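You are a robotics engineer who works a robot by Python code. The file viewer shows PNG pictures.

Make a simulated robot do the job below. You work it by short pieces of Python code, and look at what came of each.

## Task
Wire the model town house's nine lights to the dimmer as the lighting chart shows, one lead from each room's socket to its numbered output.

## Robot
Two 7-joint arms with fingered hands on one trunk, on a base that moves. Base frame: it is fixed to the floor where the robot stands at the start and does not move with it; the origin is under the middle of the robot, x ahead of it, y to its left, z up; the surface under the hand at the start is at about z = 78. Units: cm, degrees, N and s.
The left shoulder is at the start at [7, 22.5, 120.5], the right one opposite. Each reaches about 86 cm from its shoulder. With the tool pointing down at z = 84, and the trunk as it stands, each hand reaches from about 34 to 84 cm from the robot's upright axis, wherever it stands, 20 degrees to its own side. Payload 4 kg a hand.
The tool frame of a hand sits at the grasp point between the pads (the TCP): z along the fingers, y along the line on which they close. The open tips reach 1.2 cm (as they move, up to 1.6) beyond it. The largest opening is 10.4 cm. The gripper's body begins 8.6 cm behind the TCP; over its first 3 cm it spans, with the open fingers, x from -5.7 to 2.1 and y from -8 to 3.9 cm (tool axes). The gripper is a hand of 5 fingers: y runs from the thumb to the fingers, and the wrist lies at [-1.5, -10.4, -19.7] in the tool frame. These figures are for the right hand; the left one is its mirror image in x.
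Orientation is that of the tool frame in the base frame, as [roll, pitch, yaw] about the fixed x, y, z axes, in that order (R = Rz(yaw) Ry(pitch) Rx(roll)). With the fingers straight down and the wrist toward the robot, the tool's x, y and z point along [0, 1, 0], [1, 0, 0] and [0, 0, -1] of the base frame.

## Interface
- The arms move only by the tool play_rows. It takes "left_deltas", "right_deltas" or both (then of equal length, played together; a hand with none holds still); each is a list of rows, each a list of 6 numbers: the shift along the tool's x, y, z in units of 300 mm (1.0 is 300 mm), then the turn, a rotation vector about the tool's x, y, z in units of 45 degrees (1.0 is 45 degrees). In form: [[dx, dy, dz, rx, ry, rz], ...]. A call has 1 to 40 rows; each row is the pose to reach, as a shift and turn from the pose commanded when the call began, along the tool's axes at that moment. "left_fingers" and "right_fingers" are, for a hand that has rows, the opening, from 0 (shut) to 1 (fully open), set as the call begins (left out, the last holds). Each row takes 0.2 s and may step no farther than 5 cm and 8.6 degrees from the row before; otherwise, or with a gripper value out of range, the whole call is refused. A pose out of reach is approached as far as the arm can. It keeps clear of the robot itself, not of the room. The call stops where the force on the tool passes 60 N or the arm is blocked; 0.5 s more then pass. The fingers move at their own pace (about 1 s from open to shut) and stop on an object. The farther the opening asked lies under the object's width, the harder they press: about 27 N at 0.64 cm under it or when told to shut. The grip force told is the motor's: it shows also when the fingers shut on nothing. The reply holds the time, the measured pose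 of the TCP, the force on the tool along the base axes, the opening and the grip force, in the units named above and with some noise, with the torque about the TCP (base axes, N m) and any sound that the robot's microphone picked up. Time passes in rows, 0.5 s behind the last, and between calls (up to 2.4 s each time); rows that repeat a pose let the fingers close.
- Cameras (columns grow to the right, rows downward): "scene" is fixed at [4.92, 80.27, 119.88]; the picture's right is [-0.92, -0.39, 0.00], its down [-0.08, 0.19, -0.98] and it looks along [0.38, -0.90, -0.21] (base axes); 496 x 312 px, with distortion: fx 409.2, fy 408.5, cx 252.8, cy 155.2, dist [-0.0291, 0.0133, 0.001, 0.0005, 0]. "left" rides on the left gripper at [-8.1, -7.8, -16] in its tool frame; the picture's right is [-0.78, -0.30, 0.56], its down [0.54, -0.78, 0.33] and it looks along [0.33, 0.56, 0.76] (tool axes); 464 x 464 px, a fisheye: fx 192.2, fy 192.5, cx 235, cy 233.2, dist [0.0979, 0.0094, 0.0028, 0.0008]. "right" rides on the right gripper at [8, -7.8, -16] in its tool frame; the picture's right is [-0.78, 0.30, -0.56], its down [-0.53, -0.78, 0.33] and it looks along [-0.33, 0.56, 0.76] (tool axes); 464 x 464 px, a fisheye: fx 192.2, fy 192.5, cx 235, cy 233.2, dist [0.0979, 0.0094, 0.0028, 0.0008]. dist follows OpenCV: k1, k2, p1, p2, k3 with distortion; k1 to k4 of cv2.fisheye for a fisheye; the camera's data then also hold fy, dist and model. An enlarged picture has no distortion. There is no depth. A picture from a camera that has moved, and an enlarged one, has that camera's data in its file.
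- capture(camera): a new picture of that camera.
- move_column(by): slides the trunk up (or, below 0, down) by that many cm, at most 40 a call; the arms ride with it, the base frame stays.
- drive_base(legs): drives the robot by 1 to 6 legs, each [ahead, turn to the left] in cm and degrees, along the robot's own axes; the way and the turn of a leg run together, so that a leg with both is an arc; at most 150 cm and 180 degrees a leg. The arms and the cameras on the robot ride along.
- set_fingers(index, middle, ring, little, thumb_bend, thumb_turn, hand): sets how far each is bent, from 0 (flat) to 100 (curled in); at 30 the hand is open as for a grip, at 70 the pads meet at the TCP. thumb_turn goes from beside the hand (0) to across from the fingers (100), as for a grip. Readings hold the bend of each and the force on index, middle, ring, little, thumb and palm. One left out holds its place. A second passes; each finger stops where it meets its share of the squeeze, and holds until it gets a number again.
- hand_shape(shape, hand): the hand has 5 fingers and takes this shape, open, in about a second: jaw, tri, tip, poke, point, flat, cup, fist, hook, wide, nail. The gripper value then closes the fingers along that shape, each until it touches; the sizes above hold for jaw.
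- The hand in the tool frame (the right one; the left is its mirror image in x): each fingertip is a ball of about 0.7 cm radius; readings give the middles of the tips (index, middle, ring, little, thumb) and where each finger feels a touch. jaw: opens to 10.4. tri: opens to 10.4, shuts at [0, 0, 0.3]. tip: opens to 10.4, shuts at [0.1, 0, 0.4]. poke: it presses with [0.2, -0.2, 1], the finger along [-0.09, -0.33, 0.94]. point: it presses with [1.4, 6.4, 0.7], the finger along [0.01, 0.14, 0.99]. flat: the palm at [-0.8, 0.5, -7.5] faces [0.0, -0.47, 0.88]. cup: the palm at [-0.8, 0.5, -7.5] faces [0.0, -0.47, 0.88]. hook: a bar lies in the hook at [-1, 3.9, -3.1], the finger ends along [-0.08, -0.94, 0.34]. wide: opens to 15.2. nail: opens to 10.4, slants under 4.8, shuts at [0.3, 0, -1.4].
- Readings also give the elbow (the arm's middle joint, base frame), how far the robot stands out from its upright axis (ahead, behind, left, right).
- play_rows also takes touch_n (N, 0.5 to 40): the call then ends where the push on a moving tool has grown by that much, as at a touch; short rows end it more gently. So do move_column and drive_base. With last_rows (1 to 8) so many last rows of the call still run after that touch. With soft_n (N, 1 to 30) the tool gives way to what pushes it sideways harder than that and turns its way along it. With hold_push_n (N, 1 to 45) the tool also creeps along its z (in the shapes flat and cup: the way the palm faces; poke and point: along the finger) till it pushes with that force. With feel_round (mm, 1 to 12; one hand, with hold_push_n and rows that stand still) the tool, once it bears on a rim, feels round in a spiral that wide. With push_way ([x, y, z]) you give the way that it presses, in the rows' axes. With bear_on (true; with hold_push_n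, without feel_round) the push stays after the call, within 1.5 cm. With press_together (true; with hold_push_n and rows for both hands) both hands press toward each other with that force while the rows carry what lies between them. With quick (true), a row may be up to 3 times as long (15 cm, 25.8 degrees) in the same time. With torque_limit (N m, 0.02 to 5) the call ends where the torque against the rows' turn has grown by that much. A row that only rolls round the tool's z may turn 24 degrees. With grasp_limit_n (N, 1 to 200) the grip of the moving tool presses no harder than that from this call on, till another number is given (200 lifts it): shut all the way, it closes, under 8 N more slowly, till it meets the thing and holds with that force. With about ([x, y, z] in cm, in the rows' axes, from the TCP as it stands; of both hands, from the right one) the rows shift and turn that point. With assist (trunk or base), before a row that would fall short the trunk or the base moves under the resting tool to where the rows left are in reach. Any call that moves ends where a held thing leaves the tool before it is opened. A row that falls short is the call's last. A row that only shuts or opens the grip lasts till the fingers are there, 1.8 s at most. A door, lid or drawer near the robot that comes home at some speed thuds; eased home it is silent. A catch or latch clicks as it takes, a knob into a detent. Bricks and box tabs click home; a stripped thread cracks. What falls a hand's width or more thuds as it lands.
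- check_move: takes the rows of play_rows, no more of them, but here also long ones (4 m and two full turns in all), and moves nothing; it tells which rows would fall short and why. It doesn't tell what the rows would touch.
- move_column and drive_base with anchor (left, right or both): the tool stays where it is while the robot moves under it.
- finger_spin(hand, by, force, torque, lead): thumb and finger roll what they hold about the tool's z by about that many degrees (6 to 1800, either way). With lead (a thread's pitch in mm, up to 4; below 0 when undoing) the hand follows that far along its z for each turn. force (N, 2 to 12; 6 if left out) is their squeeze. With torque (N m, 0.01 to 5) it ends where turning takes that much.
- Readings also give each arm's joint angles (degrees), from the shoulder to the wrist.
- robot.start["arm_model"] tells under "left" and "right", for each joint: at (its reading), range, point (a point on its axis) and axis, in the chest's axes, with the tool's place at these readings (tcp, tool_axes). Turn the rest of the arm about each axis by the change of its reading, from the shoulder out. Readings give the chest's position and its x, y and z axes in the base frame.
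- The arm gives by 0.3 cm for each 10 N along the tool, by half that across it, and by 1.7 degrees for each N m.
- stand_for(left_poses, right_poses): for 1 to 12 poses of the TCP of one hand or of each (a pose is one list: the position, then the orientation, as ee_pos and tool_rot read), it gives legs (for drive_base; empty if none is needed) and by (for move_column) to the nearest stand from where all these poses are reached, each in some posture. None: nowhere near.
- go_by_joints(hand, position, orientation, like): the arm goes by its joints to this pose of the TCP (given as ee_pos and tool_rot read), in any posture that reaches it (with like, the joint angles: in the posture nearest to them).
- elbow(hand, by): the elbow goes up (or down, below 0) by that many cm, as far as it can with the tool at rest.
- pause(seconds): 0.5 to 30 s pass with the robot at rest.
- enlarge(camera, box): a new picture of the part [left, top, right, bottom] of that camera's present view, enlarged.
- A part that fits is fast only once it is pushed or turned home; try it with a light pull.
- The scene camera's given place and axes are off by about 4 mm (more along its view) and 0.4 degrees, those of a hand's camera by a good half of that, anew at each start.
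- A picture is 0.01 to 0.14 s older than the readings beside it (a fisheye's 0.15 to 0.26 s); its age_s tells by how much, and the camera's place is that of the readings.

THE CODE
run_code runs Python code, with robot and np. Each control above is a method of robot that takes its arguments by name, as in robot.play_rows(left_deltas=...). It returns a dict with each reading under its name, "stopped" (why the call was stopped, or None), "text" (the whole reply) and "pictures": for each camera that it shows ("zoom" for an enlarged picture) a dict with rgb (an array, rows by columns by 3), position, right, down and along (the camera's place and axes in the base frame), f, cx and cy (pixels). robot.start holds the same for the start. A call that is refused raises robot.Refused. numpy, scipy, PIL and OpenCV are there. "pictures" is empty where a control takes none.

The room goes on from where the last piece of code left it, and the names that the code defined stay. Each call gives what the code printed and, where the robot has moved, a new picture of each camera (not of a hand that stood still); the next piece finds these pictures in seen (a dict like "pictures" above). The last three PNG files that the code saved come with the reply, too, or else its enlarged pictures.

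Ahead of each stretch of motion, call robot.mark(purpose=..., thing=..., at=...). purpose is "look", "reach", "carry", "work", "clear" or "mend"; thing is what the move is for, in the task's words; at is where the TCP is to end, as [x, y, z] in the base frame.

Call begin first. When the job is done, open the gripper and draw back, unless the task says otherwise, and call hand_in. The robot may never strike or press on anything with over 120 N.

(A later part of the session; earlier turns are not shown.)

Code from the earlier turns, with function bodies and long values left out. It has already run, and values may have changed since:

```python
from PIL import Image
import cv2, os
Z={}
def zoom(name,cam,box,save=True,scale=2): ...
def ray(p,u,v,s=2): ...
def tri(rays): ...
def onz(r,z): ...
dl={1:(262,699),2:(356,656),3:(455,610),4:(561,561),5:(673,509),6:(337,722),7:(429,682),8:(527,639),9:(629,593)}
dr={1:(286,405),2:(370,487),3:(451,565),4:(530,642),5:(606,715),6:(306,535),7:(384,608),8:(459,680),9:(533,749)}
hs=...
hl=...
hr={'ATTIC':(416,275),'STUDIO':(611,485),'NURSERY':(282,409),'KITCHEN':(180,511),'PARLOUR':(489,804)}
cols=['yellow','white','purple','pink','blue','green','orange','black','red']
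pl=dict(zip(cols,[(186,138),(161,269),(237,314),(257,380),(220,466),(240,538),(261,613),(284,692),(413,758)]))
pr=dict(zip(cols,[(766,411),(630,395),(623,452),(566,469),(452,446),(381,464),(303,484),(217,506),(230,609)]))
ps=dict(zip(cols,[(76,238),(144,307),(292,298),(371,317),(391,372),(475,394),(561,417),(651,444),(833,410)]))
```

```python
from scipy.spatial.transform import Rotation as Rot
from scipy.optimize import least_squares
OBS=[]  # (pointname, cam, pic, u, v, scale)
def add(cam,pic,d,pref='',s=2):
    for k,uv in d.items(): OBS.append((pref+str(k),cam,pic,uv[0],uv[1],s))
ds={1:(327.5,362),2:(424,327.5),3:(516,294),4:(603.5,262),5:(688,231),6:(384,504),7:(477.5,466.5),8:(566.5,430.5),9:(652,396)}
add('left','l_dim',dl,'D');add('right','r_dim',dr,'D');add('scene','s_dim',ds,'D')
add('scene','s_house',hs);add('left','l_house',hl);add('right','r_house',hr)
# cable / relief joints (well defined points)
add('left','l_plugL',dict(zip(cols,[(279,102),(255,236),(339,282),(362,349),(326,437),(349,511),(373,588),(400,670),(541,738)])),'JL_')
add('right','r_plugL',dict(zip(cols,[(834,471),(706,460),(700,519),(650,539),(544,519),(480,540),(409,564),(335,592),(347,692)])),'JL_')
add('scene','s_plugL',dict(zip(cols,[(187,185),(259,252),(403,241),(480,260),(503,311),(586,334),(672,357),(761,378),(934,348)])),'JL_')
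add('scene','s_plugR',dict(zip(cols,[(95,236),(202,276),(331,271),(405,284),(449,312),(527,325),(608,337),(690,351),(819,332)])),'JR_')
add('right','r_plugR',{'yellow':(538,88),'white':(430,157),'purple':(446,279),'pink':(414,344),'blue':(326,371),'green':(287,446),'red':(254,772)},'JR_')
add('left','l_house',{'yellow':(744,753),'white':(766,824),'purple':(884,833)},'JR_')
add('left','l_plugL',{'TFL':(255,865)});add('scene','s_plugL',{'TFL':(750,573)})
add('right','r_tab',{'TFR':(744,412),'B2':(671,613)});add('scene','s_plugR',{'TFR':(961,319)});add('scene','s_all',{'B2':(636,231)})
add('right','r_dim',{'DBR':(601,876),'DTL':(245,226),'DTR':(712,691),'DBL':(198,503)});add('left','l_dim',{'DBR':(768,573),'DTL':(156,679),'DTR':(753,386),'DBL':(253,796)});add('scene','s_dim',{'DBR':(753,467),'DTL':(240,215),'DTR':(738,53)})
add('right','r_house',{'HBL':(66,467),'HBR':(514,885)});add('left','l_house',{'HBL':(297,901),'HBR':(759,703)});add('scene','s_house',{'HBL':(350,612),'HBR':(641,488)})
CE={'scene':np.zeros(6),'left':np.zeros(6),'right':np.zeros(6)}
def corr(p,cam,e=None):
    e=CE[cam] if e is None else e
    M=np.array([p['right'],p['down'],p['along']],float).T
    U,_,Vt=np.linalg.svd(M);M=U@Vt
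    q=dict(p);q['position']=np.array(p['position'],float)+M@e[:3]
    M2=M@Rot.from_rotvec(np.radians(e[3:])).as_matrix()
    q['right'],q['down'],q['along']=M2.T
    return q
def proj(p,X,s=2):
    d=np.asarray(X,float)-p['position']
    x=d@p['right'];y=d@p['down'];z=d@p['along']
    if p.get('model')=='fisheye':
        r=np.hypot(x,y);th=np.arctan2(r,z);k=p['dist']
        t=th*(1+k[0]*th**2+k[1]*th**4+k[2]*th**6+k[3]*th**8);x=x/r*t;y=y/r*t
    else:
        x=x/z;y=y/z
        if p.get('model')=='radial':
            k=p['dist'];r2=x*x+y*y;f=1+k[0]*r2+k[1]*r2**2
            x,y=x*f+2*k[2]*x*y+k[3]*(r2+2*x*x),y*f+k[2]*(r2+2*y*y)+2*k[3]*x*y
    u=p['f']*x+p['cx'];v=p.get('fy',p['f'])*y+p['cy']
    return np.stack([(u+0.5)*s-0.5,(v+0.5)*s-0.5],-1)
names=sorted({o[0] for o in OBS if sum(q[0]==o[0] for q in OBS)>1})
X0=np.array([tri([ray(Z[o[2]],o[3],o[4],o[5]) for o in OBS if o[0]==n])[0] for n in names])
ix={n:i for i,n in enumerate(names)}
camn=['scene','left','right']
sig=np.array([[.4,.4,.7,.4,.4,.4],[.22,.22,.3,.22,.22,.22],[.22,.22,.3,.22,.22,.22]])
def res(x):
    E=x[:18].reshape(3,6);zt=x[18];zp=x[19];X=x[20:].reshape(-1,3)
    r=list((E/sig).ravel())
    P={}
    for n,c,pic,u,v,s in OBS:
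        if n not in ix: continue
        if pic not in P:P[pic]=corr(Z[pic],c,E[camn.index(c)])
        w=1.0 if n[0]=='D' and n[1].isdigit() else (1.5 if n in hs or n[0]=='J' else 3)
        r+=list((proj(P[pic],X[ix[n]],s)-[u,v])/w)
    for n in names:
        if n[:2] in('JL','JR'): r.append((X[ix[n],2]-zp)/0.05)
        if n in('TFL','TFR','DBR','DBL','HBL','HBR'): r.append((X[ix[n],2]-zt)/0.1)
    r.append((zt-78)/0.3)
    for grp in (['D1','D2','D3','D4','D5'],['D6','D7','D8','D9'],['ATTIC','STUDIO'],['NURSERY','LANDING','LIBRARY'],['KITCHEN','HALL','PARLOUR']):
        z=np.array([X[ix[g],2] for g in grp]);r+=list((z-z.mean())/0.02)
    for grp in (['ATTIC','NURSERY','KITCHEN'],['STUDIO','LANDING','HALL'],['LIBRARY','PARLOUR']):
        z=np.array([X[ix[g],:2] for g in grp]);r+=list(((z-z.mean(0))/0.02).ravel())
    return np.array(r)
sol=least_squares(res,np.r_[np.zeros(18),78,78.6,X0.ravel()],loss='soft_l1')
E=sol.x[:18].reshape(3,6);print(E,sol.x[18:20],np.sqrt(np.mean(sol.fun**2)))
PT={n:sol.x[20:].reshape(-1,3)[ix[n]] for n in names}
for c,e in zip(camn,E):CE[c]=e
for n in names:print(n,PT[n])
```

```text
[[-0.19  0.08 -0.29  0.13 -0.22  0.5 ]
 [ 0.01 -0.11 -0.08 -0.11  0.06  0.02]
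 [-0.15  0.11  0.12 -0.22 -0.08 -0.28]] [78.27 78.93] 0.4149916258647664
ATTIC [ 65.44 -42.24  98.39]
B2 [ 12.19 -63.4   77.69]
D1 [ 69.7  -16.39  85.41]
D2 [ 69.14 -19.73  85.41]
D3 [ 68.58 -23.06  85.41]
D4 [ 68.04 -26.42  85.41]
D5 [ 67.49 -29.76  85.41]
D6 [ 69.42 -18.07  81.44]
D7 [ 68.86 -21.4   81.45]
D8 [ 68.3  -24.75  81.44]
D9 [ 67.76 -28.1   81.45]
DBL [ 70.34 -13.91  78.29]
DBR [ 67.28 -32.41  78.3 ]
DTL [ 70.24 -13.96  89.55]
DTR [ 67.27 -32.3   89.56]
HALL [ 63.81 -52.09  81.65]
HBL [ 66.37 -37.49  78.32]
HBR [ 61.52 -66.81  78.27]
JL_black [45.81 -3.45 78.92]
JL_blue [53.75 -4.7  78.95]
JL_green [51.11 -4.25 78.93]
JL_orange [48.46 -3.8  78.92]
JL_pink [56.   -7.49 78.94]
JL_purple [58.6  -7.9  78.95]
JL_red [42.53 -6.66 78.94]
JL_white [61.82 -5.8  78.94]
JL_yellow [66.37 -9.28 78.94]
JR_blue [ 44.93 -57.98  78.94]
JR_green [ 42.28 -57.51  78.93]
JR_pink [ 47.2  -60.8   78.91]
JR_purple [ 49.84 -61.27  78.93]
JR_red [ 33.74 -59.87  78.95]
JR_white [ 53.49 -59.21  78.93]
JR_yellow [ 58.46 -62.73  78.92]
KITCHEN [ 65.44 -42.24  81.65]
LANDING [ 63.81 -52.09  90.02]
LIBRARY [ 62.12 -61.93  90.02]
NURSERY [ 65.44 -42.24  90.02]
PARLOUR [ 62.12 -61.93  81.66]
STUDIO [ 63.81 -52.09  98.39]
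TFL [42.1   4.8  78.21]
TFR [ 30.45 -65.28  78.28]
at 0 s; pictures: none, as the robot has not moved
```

```python
robot.mark(purpose='reach',thing='plugs of the yellow lead',at=[66.8,-7.0,79.0])
r=robot.hand_shape(shape='tip',hand='left');print(r['text'])
r=robot.hand_shape(shape='tip',hand='right');print(r['text'])
S=r
zoom('a','scene',[160,0,270,95])
zoom('b','scene',[270,40,360,125])
zoom('c','scene',[150,0,420,150])
```

```text
t: 0.9
left_ee_pos: [50.04, -9.22, 116.38]
left_tool_rot: [-180.0, 0.1, 90.1]
left_wrist_force: [0.3, 0.0, 0.2]
left_torque: [0.02, 0.02, -0.04]
left_gripper_width: 10.32
left_gripper_force: 0.0
left_shape: tip
left_bend: [31.0, 90.0, 92.0, 92.0, 30.0, 97.0]
left_finger forces: [0.0, 0.0, 0.1, 0.0, 0.0, 0.0]
left_fingertips: [[-0.12, 5.82, 0.3], [0.95, -0.39, -4.26], [2.57, -0.75, -5.02], [3.56, -0.89, -5.48], [0.01, -5.91, 0.28]]
left_joint angles: [100.1, 2.4, -73.1, 92.7, 62.8, -105.3, 82.6]
left_elbow: [39.41, 21.87, 126.88]
right_ee_pos: [36.8, -42.2, 107.49]
right_tool_rot: [-180.0, 0.0, 90.0]
right_wrist_force: [-0.1, -0.5, -0.6]
right_torque: [0.01, -0.03, -0.01]
right_gripper_width: 10.36
right_gripper_force: 0.0
right_shape: jaw
right_bend: [30.0, 30.0, 30.0, 30.0, 30.0, 97.0]
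right_finger forces: [0.0, 0.1, 0.0, 0.0, 0.0, 0.0]
right_fingertips: [[0.59, 5.77, 0.25], [-1.2, 5.95, 0.39], [-2.81, 5.97, 0.0], [-4.27, 5.72, -1.88], [0.07, -5.89, 0.19]]
right_joint angles: [29.5, 131.0, -39.6, 132.6, 100.1, -30.1, 23.9]
right_elbow: [-2.13, -48.31, 139.04]
trunk travel left (down, up): [-70.0, 24.0]
robot x, y, heading: [-0.14, -0.02, 0.1]
stands out: [56.8, 27.0, 30.8, 55.7]
chest position: [0.06, -0.15, 120.5]
chest axes: [[1.0, 0.0, -0.0001], [0.0, 1.0, 0.0002], [0.0001, -0.0002, 1.0]]
t: 1.8
left_ee_pos: [50.04, -9.23, 116.38]
left_tool_rot: [-180.0, 0.1, 90.1]
left_wrist_force: [-0.6, 0.3, 0.8]
left_torque: [0.02, -0.03, -0.03]
left_gripper_width: 10.42
left_gripper_force: 0.1
left_shape: tip
left_bend: [30.0, 93.0, 95.0, 96.0, 30.0, 97.0]
left_finger forces: [0.1, 0.0, 0.1, 0.0, 0.1, 0.1]
left_fingertips: [[0.02, 5.82, 0.18], [0.92, -0.42, -4.64], [2.52, -0.6, -5.5], [3.7, -0.76, -6.08], [-0.02, -5.94, 0.2]]
left_joint angles: [100.1, 2.4, -73.1, 92.7, 62.8, -105.3, 82.6]
left_elbow: [39.41, 21.87, 126.88]
right_ee_pos: [36.8, -42.2, 107.49]
right_tool_rot: [-180.0, 0.0, 90.0]
right_wrist_force: [-0.3, -0.2, 0.4]
right_torque: [-0.01, -0.03, -0.02]
right_gripper_width: 10.31
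right_gripper_force: 0.0
right_shape: tip
right_bend: [31.0, 90.0, 92.0, 92.0, 30.0, 97.0]
right_finger forces: [0.0, 0.0, 0.0, 0.0, 0.0, 0.1]
right_fingertips: [[0.1, 5.77, 0.28], [-0.89, -0.41, -4.2], [-2.47, -0.8, -5.01], [-3.64, -0.9, -5.53], [0.07, -5.89, 0.19]]
right_joint angles: [29.5, 131.0, -39.6, 132.6, 100.1, -30.1, 23.9]
right_elbow: [-2.13, -48.31, 139.04]
trunk travel left (down, up): [-70.0, 24.0]
robot x, y, heading: [-0.14, -0.02, 0.1]
stands out: [56.8, 27.0, 30.8, 55.7]
chest position: [0.06, -0.14, 120.5]
chest axes: [[1.0, 0.0, -0.0001], [0.0, 1.0, 0.0002], [0.0001, -0.0002, 1.0]]
a (312, 496, 3) {'position': array([  4.92,  80.27, 119.88]), 'right': array([-0.92, -0.39,  0.  ]), 'down': array([-0.08,  0.19, -0.98]), 'along': array([ 0.38, -0.9 , -0.21]), 'f': 1325.9, 'cx': 371.3, 'cy': 507.1, 'age_s': 0.032}
b (312, 496, 3) {'position': array([  4.92,  80.27, 119.88]), 'right': array([-0.92, -0.39,  0.  ]), 'down': array([-0.08,  0.19, -0.98]), 'along': array([ 0.38, -0.9 , -0.21]), 'f': 1487.4, 'cx': 21.0, 'cy': 421.3, 'age_s': 0.032}
c (312, 496, 3) {'position': array([  4.92,  80.27, 119.88]), 'right': array([-0.92, -0.39,  0.  ]), 'down': array([-0.08,  0.19, -0.98]), 'along': array([ 0.38, -0.9 , -0.21]), 'f': 746.1, 'cx': 188.7, 'cy': 295.9, 'age_s': 0.032}
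at 2 s; pictures: scene, a.png, b.png, c.png
```

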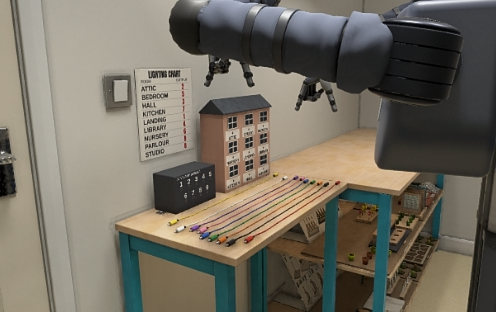

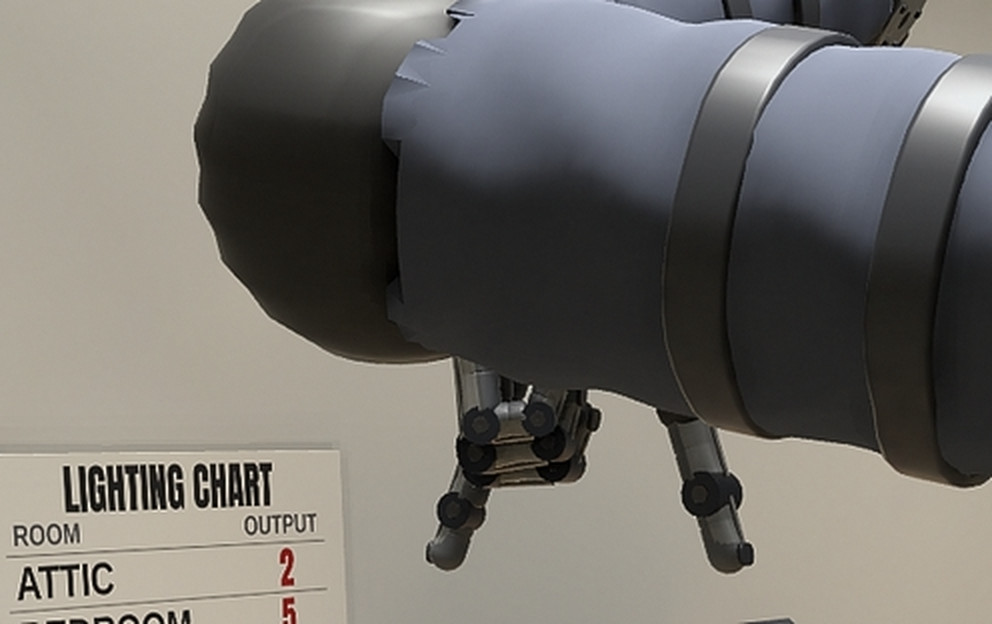

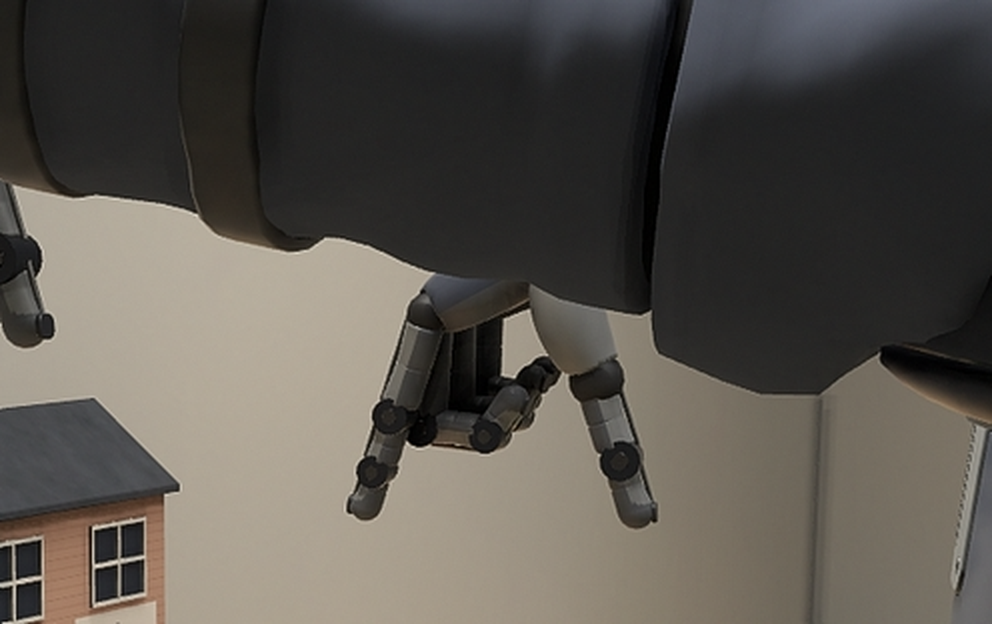

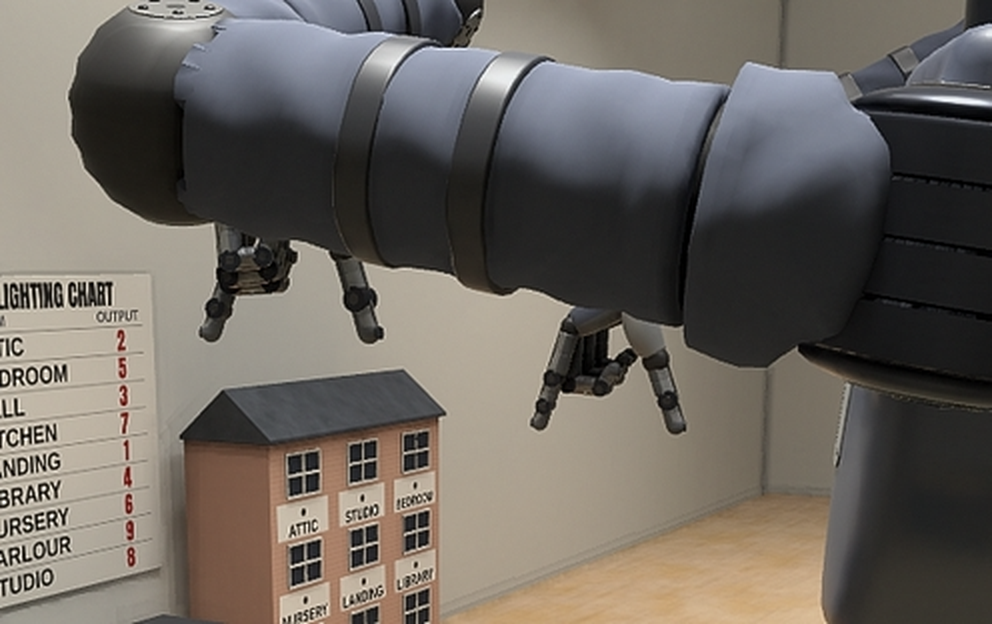

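```python
def RM(rpy): return Rot.from_euler('xyz',rpy,degrees=True).as_matrix()
def pose(S,h): return np.array(S[h+'_ee_pos'],float),RM(S[h+'_tool_rot'])
def onplane(r,p0,n):
    o,d=r; return o+d*((p0-o)@n)/(d@n)
p,R=pose(S,'left');P=corr(Z['a'],'scene')
for nm,uv,x in [('idx tip',(447,551),0),('thumb tip',(726,552),0),('idx dip',(455,512),.7),('th ip',(702,494),.9),('lit pip',(481,425),5.0),('lit dip',(538,416),4.8),('ring pip',(474,457),3.6),('ring dip',(545,446),3.5),('mid dip',(558,468),1.8),('mid low',(490,488),1.1),('ring low',(474,475),3.3),('lit low',(481,443),4.8)]:
    X=onplane(ray(P,*uv),p+R[:,0]*x,R[:,0]);print(nm,R.T@(X-p))
p,R=pose(S,'right');P=corr(Z['b'],'scene')
for nm,uv,x in [('idx tip',(366,503),0),('thumb tip',(635,508),0),('idx dip',(371,472),.9),('idx pip',(388,416),1.2),('idx mcp',(424,310),.8),('th ip',(620,463),.9),('th mcp',(596,382),0),('mid pip',(420,433),-.4),('mid dip',(485,437),-.3),('mid low',(450,448),-1.1)]:
    X=onplane(ray(P,*uv),p+R[:,0]*x,R[:,0]);print(nm,R.T@(X-p))
zoom('a','left',[295,312,325,338])
zoom('b','right',[215,322,245,350])
r=robot.capture(camera='right');Image.fromarray(r['pictures']['right']['rgb']).resize((928,928),Image.LANCZOS).save('c.png')
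```

```text
idx tip [-0.    5.87  0.26]
thumb tip [ 0.   -5.74  0.22]
idx dip [ 0.7   5.08 -1.23]
th ip [ 0.9  -5.21 -1.87]
lit pip [ 5.    1.5  -4.37]
lit dip [ 4.8  -0.67 -4.66]
ring pip [ 3.6   2.59 -3.26]
ring dip [ 3.5  -0.25 -3.62]
mid dip [ 1.8   0.12 -2.83]
mid low [ 1.1   3.33 -2.12]
ring low [ 3.3   2.78 -2.62]
lit low [ 4.8   1.63 -3.75]
idx tip [-0.    5.97  0.15]
thumb tip [-0.   -5.6   0.01]
idx dip [ 0.9   5.49 -1.26]
idx pip [ 1.2   4.69 -3.65]
idx mcp [ 0.8   3.32 -8.04]
th ip [ 0.9  -5.12 -1.9 ]
th mcp [-0.   -3.82 -5.12]
mid pip [-0.4   3.75 -2.85]
mid dip [-0.3   0.89 -2.74]
mid low [-1.1   2.62 -2.18]
a (464, 464, 3) {'position': array([ 42.27, -17.22, 132.21]), 'right': array([-0.29, -0.78, -0.56]), 'down': array([-0.78,  0.53, -0.33]), 'along': array([ 0.56,  0.34, -0.76]), 'f': 1730.9, 'cx': -517.3, 'cy': -682.3, 'age_s': 0.189}
b (464, 464, 3) {'position': array([ 29.03, -34.12, 123.33]), 'right': array([ 0.29, -0.78,  0.56]), 'down': array([-0.78, -0.53, -0.33]), 'along': array([ 0.56, -0.33, -0.76]), 'f': 1730.9, 'cx': 281.3, 'cy': -764.7, 'age_s': 0.196}
at 2 s; pictures: a.png, b.png, c.png
```

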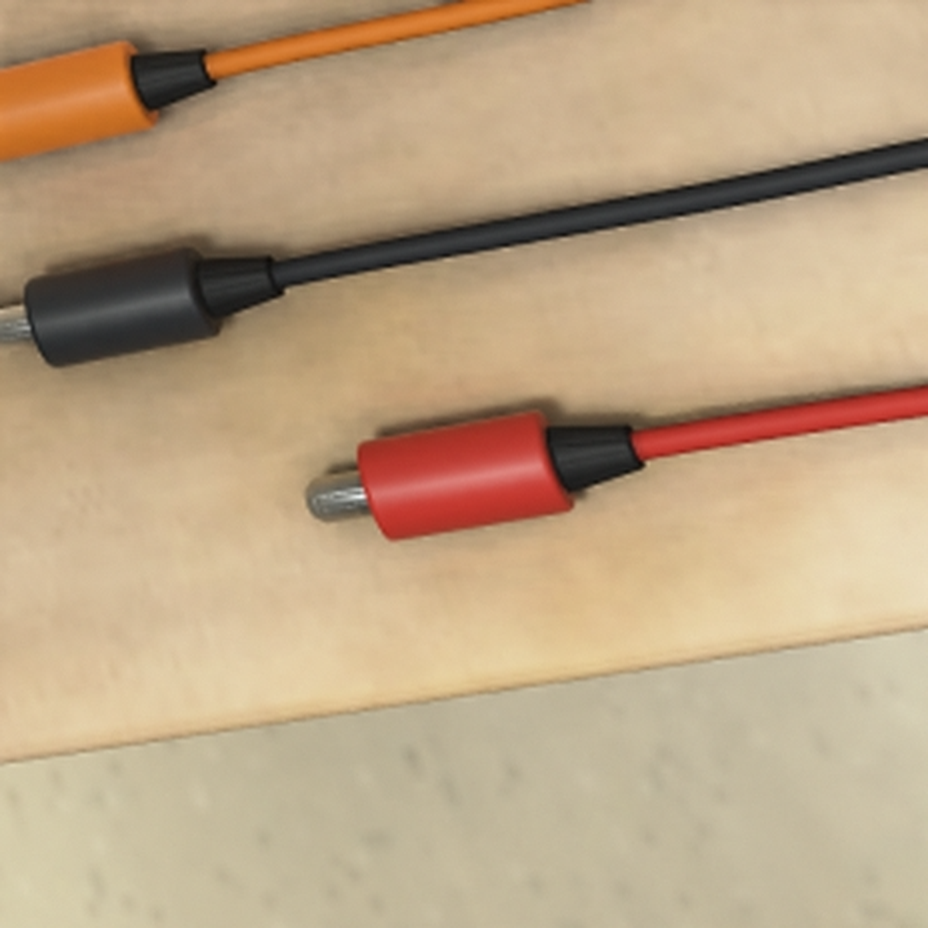

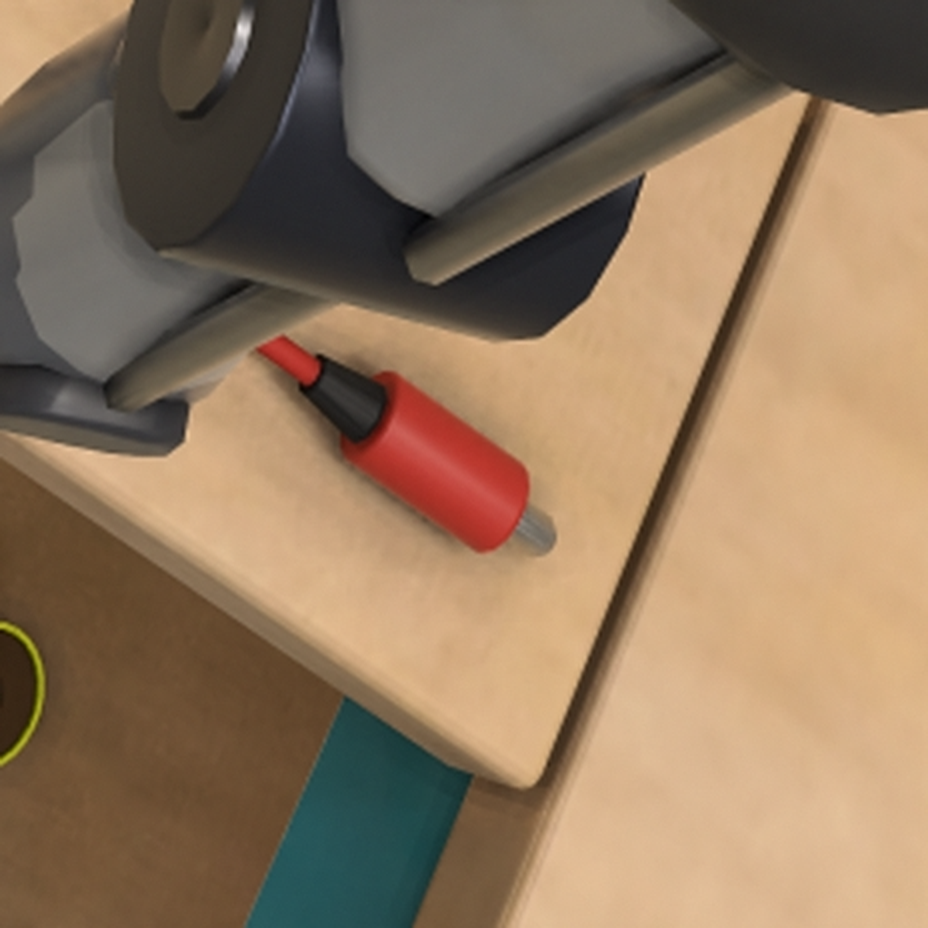

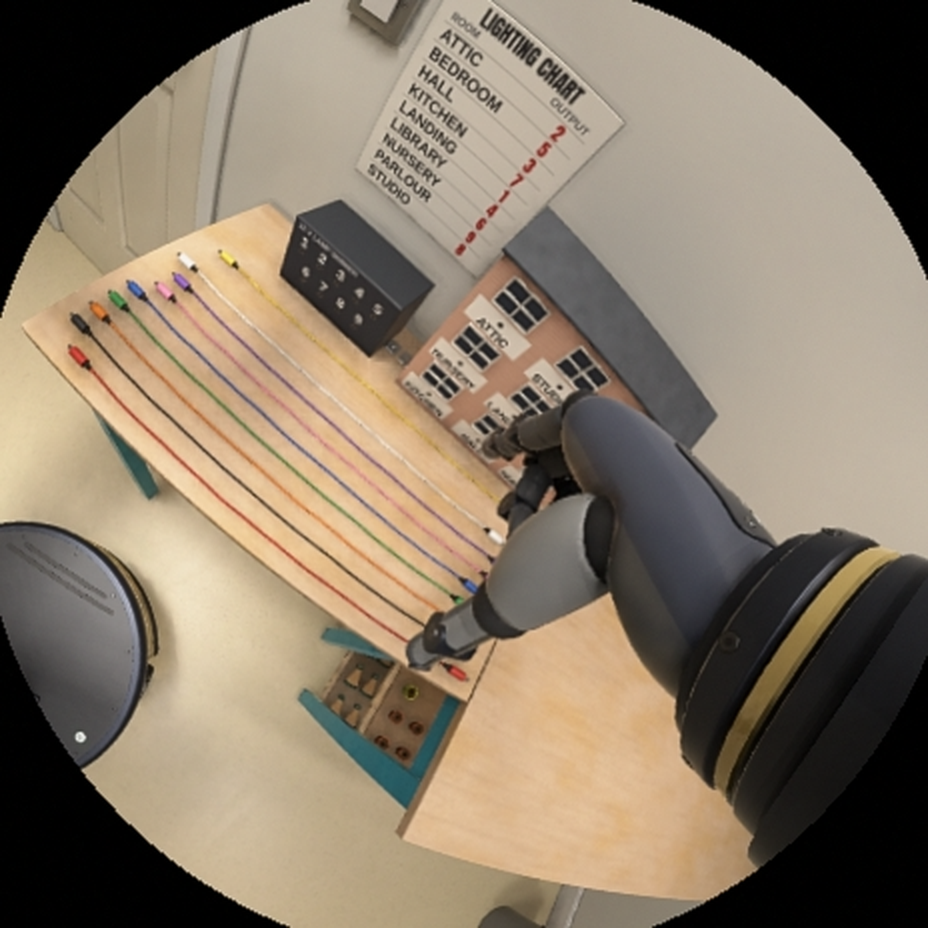

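```python
TH=np.radians(-9.45)
Nv=np.array([np.cos(TH),np.sin(TH),0]);Lv=np.array([-np.sin(TH),np.cos(TH),0]);Zv=np.array([0,0,1.])
TM=np.array([Nv,Lv,Zv]).T   # table frame -> base
def T(X): return np.asarray(X)@TM
def B(x): return np.asarray(x,float)@TM.T
P=corr(Z['a'],'left')
for uv in [(360,442),(541,411),(573,506),(392,541),(306,500),(638,444),(340,474),(347,520),(720,421),(724,446)]: print(T(onz(ray(P,*uv),78.93)))
P=corr(Z['b'],'right');print()
for uv in [(390,372),(526,467),(481,551),(342,446),(554,544),(310,370),(540,510),(522,544)]: print(T(onz(ray(P,*uv),78.93)))
for n in names: print(n,T(PT[n]))
AM=robot.start['arm_model']
def fk(h,q,full=False):
    m=AM[h];Rc=np.eye(3);tc=np.zeros(3);pts=[];axs=[]
    for i in range(7):
        p=Rc@np.array(m['point'][i])+tc;a=Rc@np.array(m['axis'][i]);a/=np.linalg.norm(a)
        pts.append(p);axs.append(a)
        Ri=Rot.from_rotvec(a*np.radians(q[i]-m['at'][i])).as_matrix()
        Rc=Ri@Rc;tc=Ri@(tc-p)+p
    p=Rc@np.array(m['tcp'])+tc;R=Rc@np.array(m['tool_axes']).T
    return (p,R,np.array(pts),np.array(axs)) if full else (p,R)
for h in('left','right'):
    p,R,pts,axs=fk(h,[0,0,0,0,0,0,0],True);print(h,p,'\n',R,'\n',pts,'\n',axs)
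```

```text
[43.62  3.76 78.93]
[43.61  1.38 78.93]
[42.51  1.39 78.93]
[42.45  3.76 78.93]
[43.08  4.7  78.93]
[43.06  0.36 78.93]
[43.3   4.15 78.93]
[42.77  4.25 78.93]
[43.16 -0.7  78.93]
[42.88 -0.64 78.93]

[ 43.63 -54.62  78.93]
[ 43.67 -57.09  78.93]
[ 42.52 -56.95  78.93]
[ 42.58 -54.42  78.93]
[ 43.1  -57.95  78.93]
[ 43.09 -53.53  78.93]
[ 43.34 -57.55  78.93]
[ 42.88 -57.49  78.93]
ATTIC [ 71.48 -30.92  98.39]
B2 [ 22.44 -60.54  77.69]
D1 [71.45 -4.73 85.41]
D2 [71.44 -8.11 85.41]
D3 [ 71.44 -11.49  85.41]
D4 [ 71.46 -14.89  85.41]
D5 [ 71.46 -18.28  85.41]
D6 [71.45 -6.43 81.44]
D7 [71.44 -9.8  81.45]
D8 [ 71.44 -13.2   81.44]
D9 [ 71.46 -16.59  81.45]
DBL [71.67 -2.17 78.29]
DBR [ 71.69 -20.92  78.3 ]
DTL [71.58 -2.23 89.55]
DTR [ 71.66 -20.81  89.56]
HALL [ 71.49 -40.9   81.65]
HBL [ 71.63 -26.08  78.32]
HBR [ 71.65 -55.8   78.27]
JL_black [45.76  4.12 78.92]
JL_blue [53.79  4.19 78.95]
JL_green [51.11  4.2  78.93]
JL_orange [48.42  4.21 78.92]
JL_pink [56.47  1.81 78.94]
JL_purple [59.1   1.83 78.95]
JL_red [43.04  0.41 78.94]
JL_white [61.93  4.43 78.94]
JL_yellow [66.99  1.75 78.94]
JR_blue [ 53.84 -49.81  78.94]
JR_green [ 51.15 -49.79  78.93]
JR_pink [ 56.55 -52.23  78.91]
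JR_purple [ 59.22 -52.25  78.93]
JR_red [ 43.11 -53.51  78.95]
JR_white [ 62.48 -49.62  78.93]
JR_yellow [ 67.97 -52.28  78.92]
KITCHEN [ 71.48 -30.93  81.65]
LANDING [ 71.49 -40.91  90.02]
LIBRARY [ 71.44 -50.89  90.02]
NURSERY [ 71.49 -30.93  90.02]
PARLOUR [ 71.44 -50.89  81.66]
STUDIO [ 71.49 -40.91  98.39]
TFL [40.74 11.65 78.21]
TFR [ 40.75 -59.4   78.28]
left [  3.48  21.   -86.05] 
 [[ 0.   0.8 -0.6]
 [ 1.  -0.  -0. ]
 [-0.  -0.6 -0.8]] 
 [[  6.98  15.52   0.  ]
 [  6.98  22.52  -0.  ]
 [  6.99  22.52  -9.9 ]
 [  8.99  22.52 -33.  ]
 [  6.99  22.52 -42.93]
 [  7.    22.51 -64.  ]
 [  7.01  22.51 -69.5 ]] 
 [[ 0. -1.  0.]
 [ 1.  0.  0.]
 [-0.  0.  1.]
 [ 0. -1.  0.]
 [-0.  0.  1.]
 [-0. -1.  0.]
 [-0.  0.  1.]]
right [  3.48 -20.99 -86.03] 
 [[ 0.   0.8 -0.6]
 [ 1.  -0.   0. ]
 [-0.  -0.6 -0.8]] 
 [[  6.98 -15.48   0.01]
 [  6.98 -22.48   0.01]
 [  6.99 -22.49  -9.89]
 [  8.99 -22.49 -32.99]
 [  7.   -22.49 -42.91]
 [  7.01 -22.5  -63.99]
 [  7.   -22.5  -69.49]] 
 [[ 0. -1.  0.]
 [-1. -0. -0.]
 [ 0. -0. -1.]
 [-0. -1.  0.]
 [ 0. -0. -1.]
 [-0. -1.  0.]
 [ 0. -0. -1.]]
at 2 s; pictures: none, as the robot has not moved
```

```python
TILT=46.
def toolR(h,a,u=None,roll=0,t=None):
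    """a: pin direction (base); roll>0 leans the hand outward (to the thumb side)"""
    t=np.radians(TILT if t is None else t);a=np.array(a,float);a/=np.linalg.norm(a)
    u=Zv-a*(a@Zv) if u is None else u;u=u/np.linalg.norm(u)
    s=1 if h=='right' else -1
    u=Rot.from_rotvec(a*np.radians(roll)*s).apply(u)
    z=np.sin(t)*a-np.cos(t)*u;x=s*(-np.cos(t)*a-np.sin(t)*u)
    return np.array([x,np.cross(z,x),z]).T
def ik(h,p,R,q0,w=0.02):
    rg=np.array(AM[h]['range'],float)
    def f(q):
        pp,RR=fk(h,q)
        return np.r_[(pp-p)*3,np.degrees(Rot.from_matrix(RR@R.T).as_rotvec()),w*(q-q0)]
    s=least_squares(f,np.clip(q0,rg[:,0]+1,rg[:,1]-1),bounds=(rg[:,0],rg[:,1]))
    return s.x,np.linalg.norm(s.fun[:6])
def test(n0,l0,zc):
    c=B([n0,l0,zc])
    for h in('left','right'):
        sg=1 if h=='left' else -1
        L=[('ye',B([67.5,4 if sg>0 else -54.5,79]),sg*Lv,0),('blue',B([54,6.5 if sg>0 else -52,79]),sg*Lv,0),('red',B([43,2.7 if sg>0 else -56,79]),sg*Lv,0)]
        L+=[(k,PT[k]-1.4*Nv,Nv,0) for k in (['D6','D9','D1','D5'] if sg>0 else ['KITCHEN','PARLOUR','ATTIC','LIBRARY'])]
        for nm,p,a,ro in L:
            best=None
            for q7 in(-120,0,120):
              for q5 in(-90,90):
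                q,e=ik(h,TM.T@(p-c),TM.T@toolR(h,a,roll=ro),np.array([40,45,-30,80,q5,0,q7],float))
                if e<0.5:
                    print(h,nm,np.round(q),np.round(fk(h,q,True)[2][3])) if best is None or np.abs(best-q).max()>60 else None
                    best=q
test(5,-25,120.5)
```

```text
left ye [  65.   29. -100.   76. -164.   81. -125.] [ 34.  37. -13.]
left ye [  25.    7.  -22.   76.  144.   73. -172.] [ 23.  26. -29.]
left ye [ 22.  -6.  -4.  76. -49. -63.  -3.] [ 21.  19. -30.]
left ye [ 45.  27. -66.  76.  -5. -83.  36.] [ 29.  36. -21.]
left ye [ 23. -16.   9.  76. 122.  55. 170.] [ 21.  14. -29.]
left blue [  72.   41. -119.  106. -164.   93. -106.] [31. 43. -9.]
left blue [   6.   21.  -27.  106.  148.   84. -167.] [ 12.  34. -31.]
left blue [ -1.   1.  -8. 106. -44. -70.  -6.] [  8.  23. -33.]
left blue [ -1. -17.   7. 106. 130.  55. 159.] [  8.  13. -32.]
left red [  70.   36. -127.  122. -164.  111.  -91.] [ 32.  41. -11.]
left red [ -12.   17.  -29.  122.  134.   87. -167.] [  2.  31. -31.]
left red [-20.  -2. -15. 122. -53. -70.  -1.] [ -2.  21. -32.]
left red [-23. -20.  -4. 122. 123.  54. 166.] [ -3.  11. -29.]
left D6 [ 38.  40. -51.  80.  81. -32. -94.] [ 24.  42. -20.]
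left D6 [  35.   38.  -45.   80. -102.   36.   85.] [ 24.  42. -21.]
left D6 [ 42.  42. -58.  81.  84. -28. -92.] [ 25.  43. -18.]
left D6 [ 40.  41. -55.  80. -97.  30.  87.] [ 25.  43. -19.]
left D9 [  75.   33. -112.   81. -163.    7. -172.] [35. 39. -8.]
left D9 [ 36.  26. -46.  81.  57. -37. -79.] [ 26.  36. -24.]
left D9 [  29.   19.  -32.   81. -127.   45.   93.] [ 24.  32. -27.]
left D9 [ 53.  34. -76.  81.  61. -21. -59.] [ 30.  39. -17.]
left D9 [  43.   31.  -59.   81. -120.   30.  109.] [ 28.  38. -21.]
left D1 [  87.   46. -124.   85. -161.   -6. -172.] [31. 45. -2.]
left D1 [ 40.  44. -50.  85.  82. -36. -91.] [ 24.  44. -18.]
left D1 [  38.   42.  -45.   85. -100.   38.   88.] [ 24.  44. -19.]
left D1 [ 44.  46. -56.  85.  84. -32. -89.] [ 25.  45. -17.]
left D1 [ 42.  45. -53.  85. -97.  34.  90.] [ 24.  45. -17.]
left D5 [  82.   32. -115.   86. -158.   10. -172.] [35. 39. -5.]
left D5 [ 38.  25. -45.  86.  53. -43. -72.] [ 27.  35. -23.]
left D5 [  31.   17.  -31.   86. -132.   51.   98.] [ 25.  31. -26.]
left D5 [ 55.  34. -73.  86.  56. -28. -53.] [ 31.  39. -16.]
left D5 [  45.   30.  -58.   86. -125.   35.  116.] [ 29.  38. -20.]
right ye [  65.   30. -100.   76. -164.   81. -125.] [ 34. -37. -13.]
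right ye [  25.    7.  -22.   76.  145.   72. -172.] [ 23. -26. -29.]
right ye [ 22.  -5.  -4.  76. -48. -63.  -3.] [ 21. -19. -30.]
right ye [ 45.  28. -66.  76.  -5. -83.  36.] [ 29. -36. -21.]
right ye [ 23. -16.  10.  77. 123.  54. 169.] [ 21. -14. -29.]
right blue [  68.   36. -113.  105. -164.   99. -107.] [ 33. -40. -11.]
right blue [   5.   12.  -26.  105.  140.   84. -171.] [ 12. -28. -32.]
right blue [ -1.  -6. -10. 105. -51. -70.  -5.] [  8. -19. -33.]
right blue [ -2. -22.   3. 105. 122.  56. 164.] [  8. -10. -31.]
right red [  75.   39. -135.  123. -164.  106.  -87.] [ 32. -42.  -8.]
right red [ -12.   25.  -28.  123.  141.   87. -163.] [  2. -36. -30.]
right red [-20.   3. -11. 123. -47. -70.  -1.] [ -2. -24. -32.]
right red [-22. -17.   1. 123. 130.  54. 163.] [ -3. -13. -30.]
right KITCHEN [  75.   30. -111.   81. -162.    9. -172.] [ 35. -37.  -8.]
right KITCHEN [ 35.  22. -45.  81.  53. -39. -77.] [ 26. -34. -25.]
right KITCHEN [  29.   14.  -31.   81. -132.   47.   93.] [ 24. -30. -27.]
right KITCHEN [ 53.  31. -76.  81.  55. -23. -54.] [ 31. -38. -17.]
right KITCHEN [  43.   27.  -59.   81. -125.   31.  113.] [ 28. -36. -21.]
right PARLOUR [  36.   45.  -46.   76.   96.  -36. -110.] [ 23. -45. -19.]
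right PARLOUR [ 38.  46. -50.  76. -81.  34.  69.] [ 23. -45. -18.]
right PARLOUR [  35.   44.  -43.   76.   94.  -37. -109.] [ 22. -44. -19.]
right PARLOUR [ 35.  45. -44.  76. -85.  37.  70.] [ 22. -45. -19.]
right ATTIC [ 107.   31. -128.   96. -139.    9. -172.] [ 35. -38.   8.]
right ATTIC [ 51.  28. -46.  96.  55. -55. -59.] [ 31. -37. -18.]
right ATTIC [  44.   21.  -34.   96. -130.   64.  114.] [ 30. -33. -21.]
right ATTIC [ 65.  36. -68.  96.  60. -43. -48.] [ 32. -40. -11.]
right ATTIC [  58.   33.  -57.   96. -122.   49.  127.] [ 32. -39. -14.]
right LIBRARY [  99.   51. -134.   86. -164.  -14. -165.] [ 29. -47.   2.]
right LIBRARY [ 43.  51. -47.  86.  92. -40. -96.] [ 23. -47. -15.]
right LIBRARY [ 43.  51. -48.  86. -87.  40.  84.] [ 23. -47. -15.]
right LIBRARY [ 42.  51. -46.  86.  91. -41. -96.] [ 23. -47. -15.]
right LIBRARY [ 42.  51. -46.  86. -89.  41.  84.] [ 23. -47. -15.]
at 2 s; pictures: none, as the robot has not moved
```

```python
from scipy.interpolate import PchipInterpolator,CubicHermiteSpline
HS=('left','right')
def curve(ts,Y):
    ts=np.array(ts,float);Y=np.array(Y,float)
    d=PchipInterpolator(ts,Y).derivative()(ts) if len(ts)>2 else np.zeros_like(Y)
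    d[0]=0;d[-1]=0
    return CubicHermiteSpline(ts,Y,d)
def mkrows(h,keys,n,start=None):
    """keys: [(time 0..1,pos,R)]"""
    p0,R0=pose(S,h) if start is None else start
    c=curve([0]+[k[0] for k in keys],[np.zeros(6)]+[np.r_[R0.T@(k[1]-p0),Rot.from_matrix(R0.T@k[2]).as_rotvec()] for k in keys])
    Y=c(np.clip(np.arange(1,n+1)/n,0,keys[-1][0]))
    return np.c_[Y[:,:3]/30,np.degrees(Y[:,3:])/45]
def steps(rows):
    r=np.vstack([np.zeros(6),rows]);Rr=Rot.from_rotvec(np.radians(r[:,3:]*45))
    return np.linalg.norm(np.diff(r[:,:3],axis=0),axis=1).max()*30,np.degrees((Rr[:-1].inv()*Rr[1:]).magnitude().max())
def plan(K,v=4.0,w=7.5,nmin=2):
    for n in range(nmin,41):
        rows={h:mkrows(h,k,n) for h,k in K.items()}
        if all(steps(r)[0]<=v and steps(r)[1]<=w for r in rows.values()):break
    return {h+'_deltas':r.tolist() for h,r in rows.items()}
LOG=[]
def brief(r,hs=HS):
    print('t',r['t'],'stopped:',r['stopped'])
    for h in hs:
        print(' ',h,'T',T(r[h+'_ee_pos']),'rot',r[h+'_tool_rot'],'F',T(r[h+'_wrist_force']),'w',r[h+'_gripper_width'],'g',r[h+'_gripper_force'],'q',r[h+'_joint angles'])
    known=('t:','left_','right_','trunk','robot x','stands','chest')
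    for l in r['text'].split('\n'):
        if not l.startswith(known) or ('touch' in l):print('  >',l)
def play(quiet=False,**kw):
    global S
    S=robot.play_rows(**kw);LOG.append({k:v for k,v in S.items() if k!='pictures'})
    if not quiet:brief(S)
    return S
Y=np.array([0,1.,0])
K={'left':[(1,np.array([43,26,100.]),toolR('left',Y))],'right':[(1,np.array([43,-26,100.]),toolR('right',-Y))]}
A=plan(K);print(len(A['left_deltas']))
print(robot.check_move(**A)['text'])
```

```text
15
right hand would fall short: row 7, 8, 9 (row 7: joint 4 at its end (1 is at the shoulder); short by 0.9 cm and 2.0 degrees; another posture of the arm reaches the last pose; with assist the robot looks for a place from which the rows are in reach)
left fingertips at the last pose, as now bent (base frame): [[48.8, 26.2, 99.9], [42.6, 23.3, 103.9], [42.3, 23.9, 105.6], [42.2, 24.2, 106.8], [37.0, 26.2, 99.9]]
right fingertips at the last pose, as now bent (base frame): [[48.8, -26.1, 99.7], [42.6, -23.5, 103.5], [42.2, -24.1, 105.2], [42.0, -24.4, 106.5], [37.1, -26.1, 99.8]]
at 2 s; pictures: scene
```

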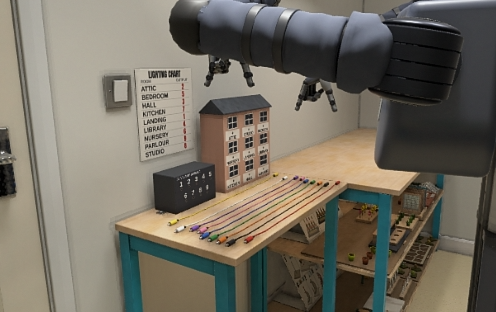

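```python
def slerp(R0,R1,f): return R0@Rot.from_rotvec(f*Rot.from_matrix(R0.T@R1).as_rotvec()).as_matrix()
RL=toolR('left',Y);RR=toolR('right',-Y)
K={'left':[(1,np.array([46,26,97.]),RL)],'right':[(0.5,np.array([44,-35,99.]),slerp(pose(S,'right')[1],RR,0.4)),(1,np.array([46,-26,97.]),RR)]}
A=plan(K);print(len(A['left_deltas']))
c=robot.check_move(**A);print(c['text']);print([k for k in c])
if 'short' not in c['text']:
    robot.mark(purpose='reach',thing='plugs of the yellow lead',at=[46,26,97])
    play(**A,left_fingers=0.28,right_fingers=0.46)
    print(S['left_elbow'],S['right_elbow'],S['stands out'],S['left_fingertips'],S['right_fingertips'],S['chest position'])
```

```text
16
every row is in reach
left fingertips at the last pose, as now bent (base frame): [[51.8, 26.2, 96.9], [45.6, 23.3, 100.9], [45.3, 23.9, 102.6], [45.2, 24.2, 103.8], [40.0, 26.2, 96.9]]
right fingertips at the last pose, as now bent (base frame): [[51.8, -26.1, 96.7], [45.6, -23.5, 100.5], [45.2, -24.1, 102.2], [45.0, -24.4, 103.5], [40.1, -26.1, 96.8]]
['stopped', 'text', 'every row is in reach', 'left fingertips at the last pose, as now bent (base frame)', 'right fingertips at the last pose, as now bent (base frame)', 'pictures']
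t 8.0 stopped: None
  left T [41.09 33.26 96.94] rot [179.7, -46.1, 90.2] F [ 0.31 -0.05 -0.1 ] w 2.84 g 0.0 q [107.6, 33.7, -127.9, 128.7, 47.2, -103.2, 81.8]
  right T [ 49.71 -17.94  96.95] rot [-180.0, 46.0, 89.8] F [-0.54 -0.39  0.2 ] w 4.64 g 0.1 q [102.7, 36.3, -122.0, 128.5, 44.7, -107.0, 78.2]
  > left joints allow a turn about the tool's z of: [220.0, -80.0]
  > right joints allow a turn about the tool's z of: [80.0, -220.0]
[34.42, 39.3, 127.8] [34.19, -40.71, 125.45] [51.4, 27.0, 47.2, 48.3] [[-0.05, 2.21, 0.39], [0.92, -0.42, -4.64], [2.52, -0.6, -5.5], [3.55, -0.8, -6.26], [0.01, -2.31, 0.29]] [[-0.05, 3.1, 0.39], [-0.88, -0.39, -4.79], [-2.49, -0.7, -5.58], [-3.54, -0.83, -6.15], [-0.02, -3.15, 0.31]] [0.03, -0.08, 120.36]
at 8 s; pictures: scene, right, left
```

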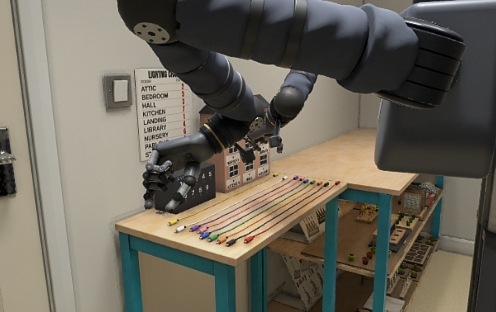

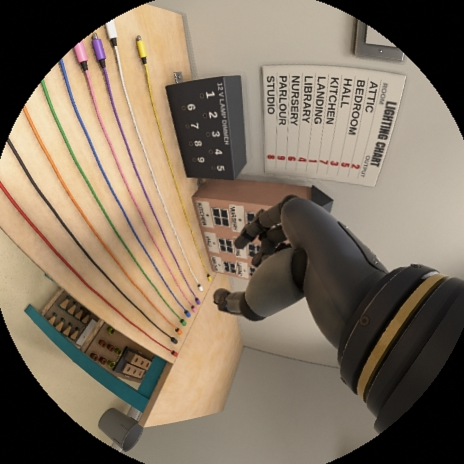

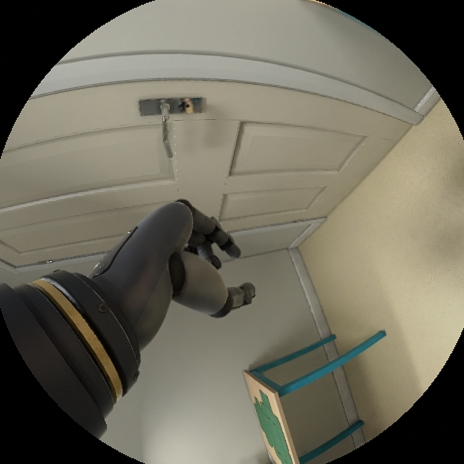

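```python
zoom('r2_dim','right',[170,85,250,180])
zoom('r2_house','right',[190,190,280,285])
zoom('r2_plugR','right',[160,265,230,360])
zoom('hand','scene',[130,80,300,210],save=False)
```

```text
r2_dim (464, 464, 3) {'position': array([ 38.25,  -8.84, 102.24]), 'right': array([ 0.3 , -0.14,  0.94]), 'down': array([-0.78, -0.61,  0.15]), 'along': array([ 0.55, -0.78, -0.29]), 'f': 723.9, 'cx': 345.7, 'cy': 667.8, 'age_s': 0.195}
r2_house (464, 464, 3) {'position': array([ 38.25,  -8.84, 102.24]), 'right': array([ 0.3 , -0.14,  0.94]), 'down': array([-0.78, -0.61,  0.15]), 'along': array([ 0.55, -0.78, -0.29]), 'f': 914.2, 'cx': 231.8, 'cy': 210.0, 'age_s': 0.195}
r2_plugR (464, 464, 3) {'position': array([ 38.25,  -8.84, 102.24]), 'right': array([ 0.3 , -0.14,  0.94]), 'down': array([-0.78, -0.61,  0.15]), 'along': array([ 0.55, -0.78, -0.29]), 'f': 776.6, 'cx': 417.8, 'cy': -129.3, 'age_s': 0.195}
hand (312, 496, 3) {'position': array([  4.92,  80.27, 119.88]), 'right': array([-0.92, -0.39,  0.  ]), 'down': array([-0.08,  0.19, -0.98]), 'along': array([ 0.38, -0.9 , -0.21]), 'f': 975.5, 'cx': 338.5, 'cy': 180.4, 'age_s': 0.031}
at 8 s; pictures: r2_dim.png, r2_house.png, r2_plugR.png
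```

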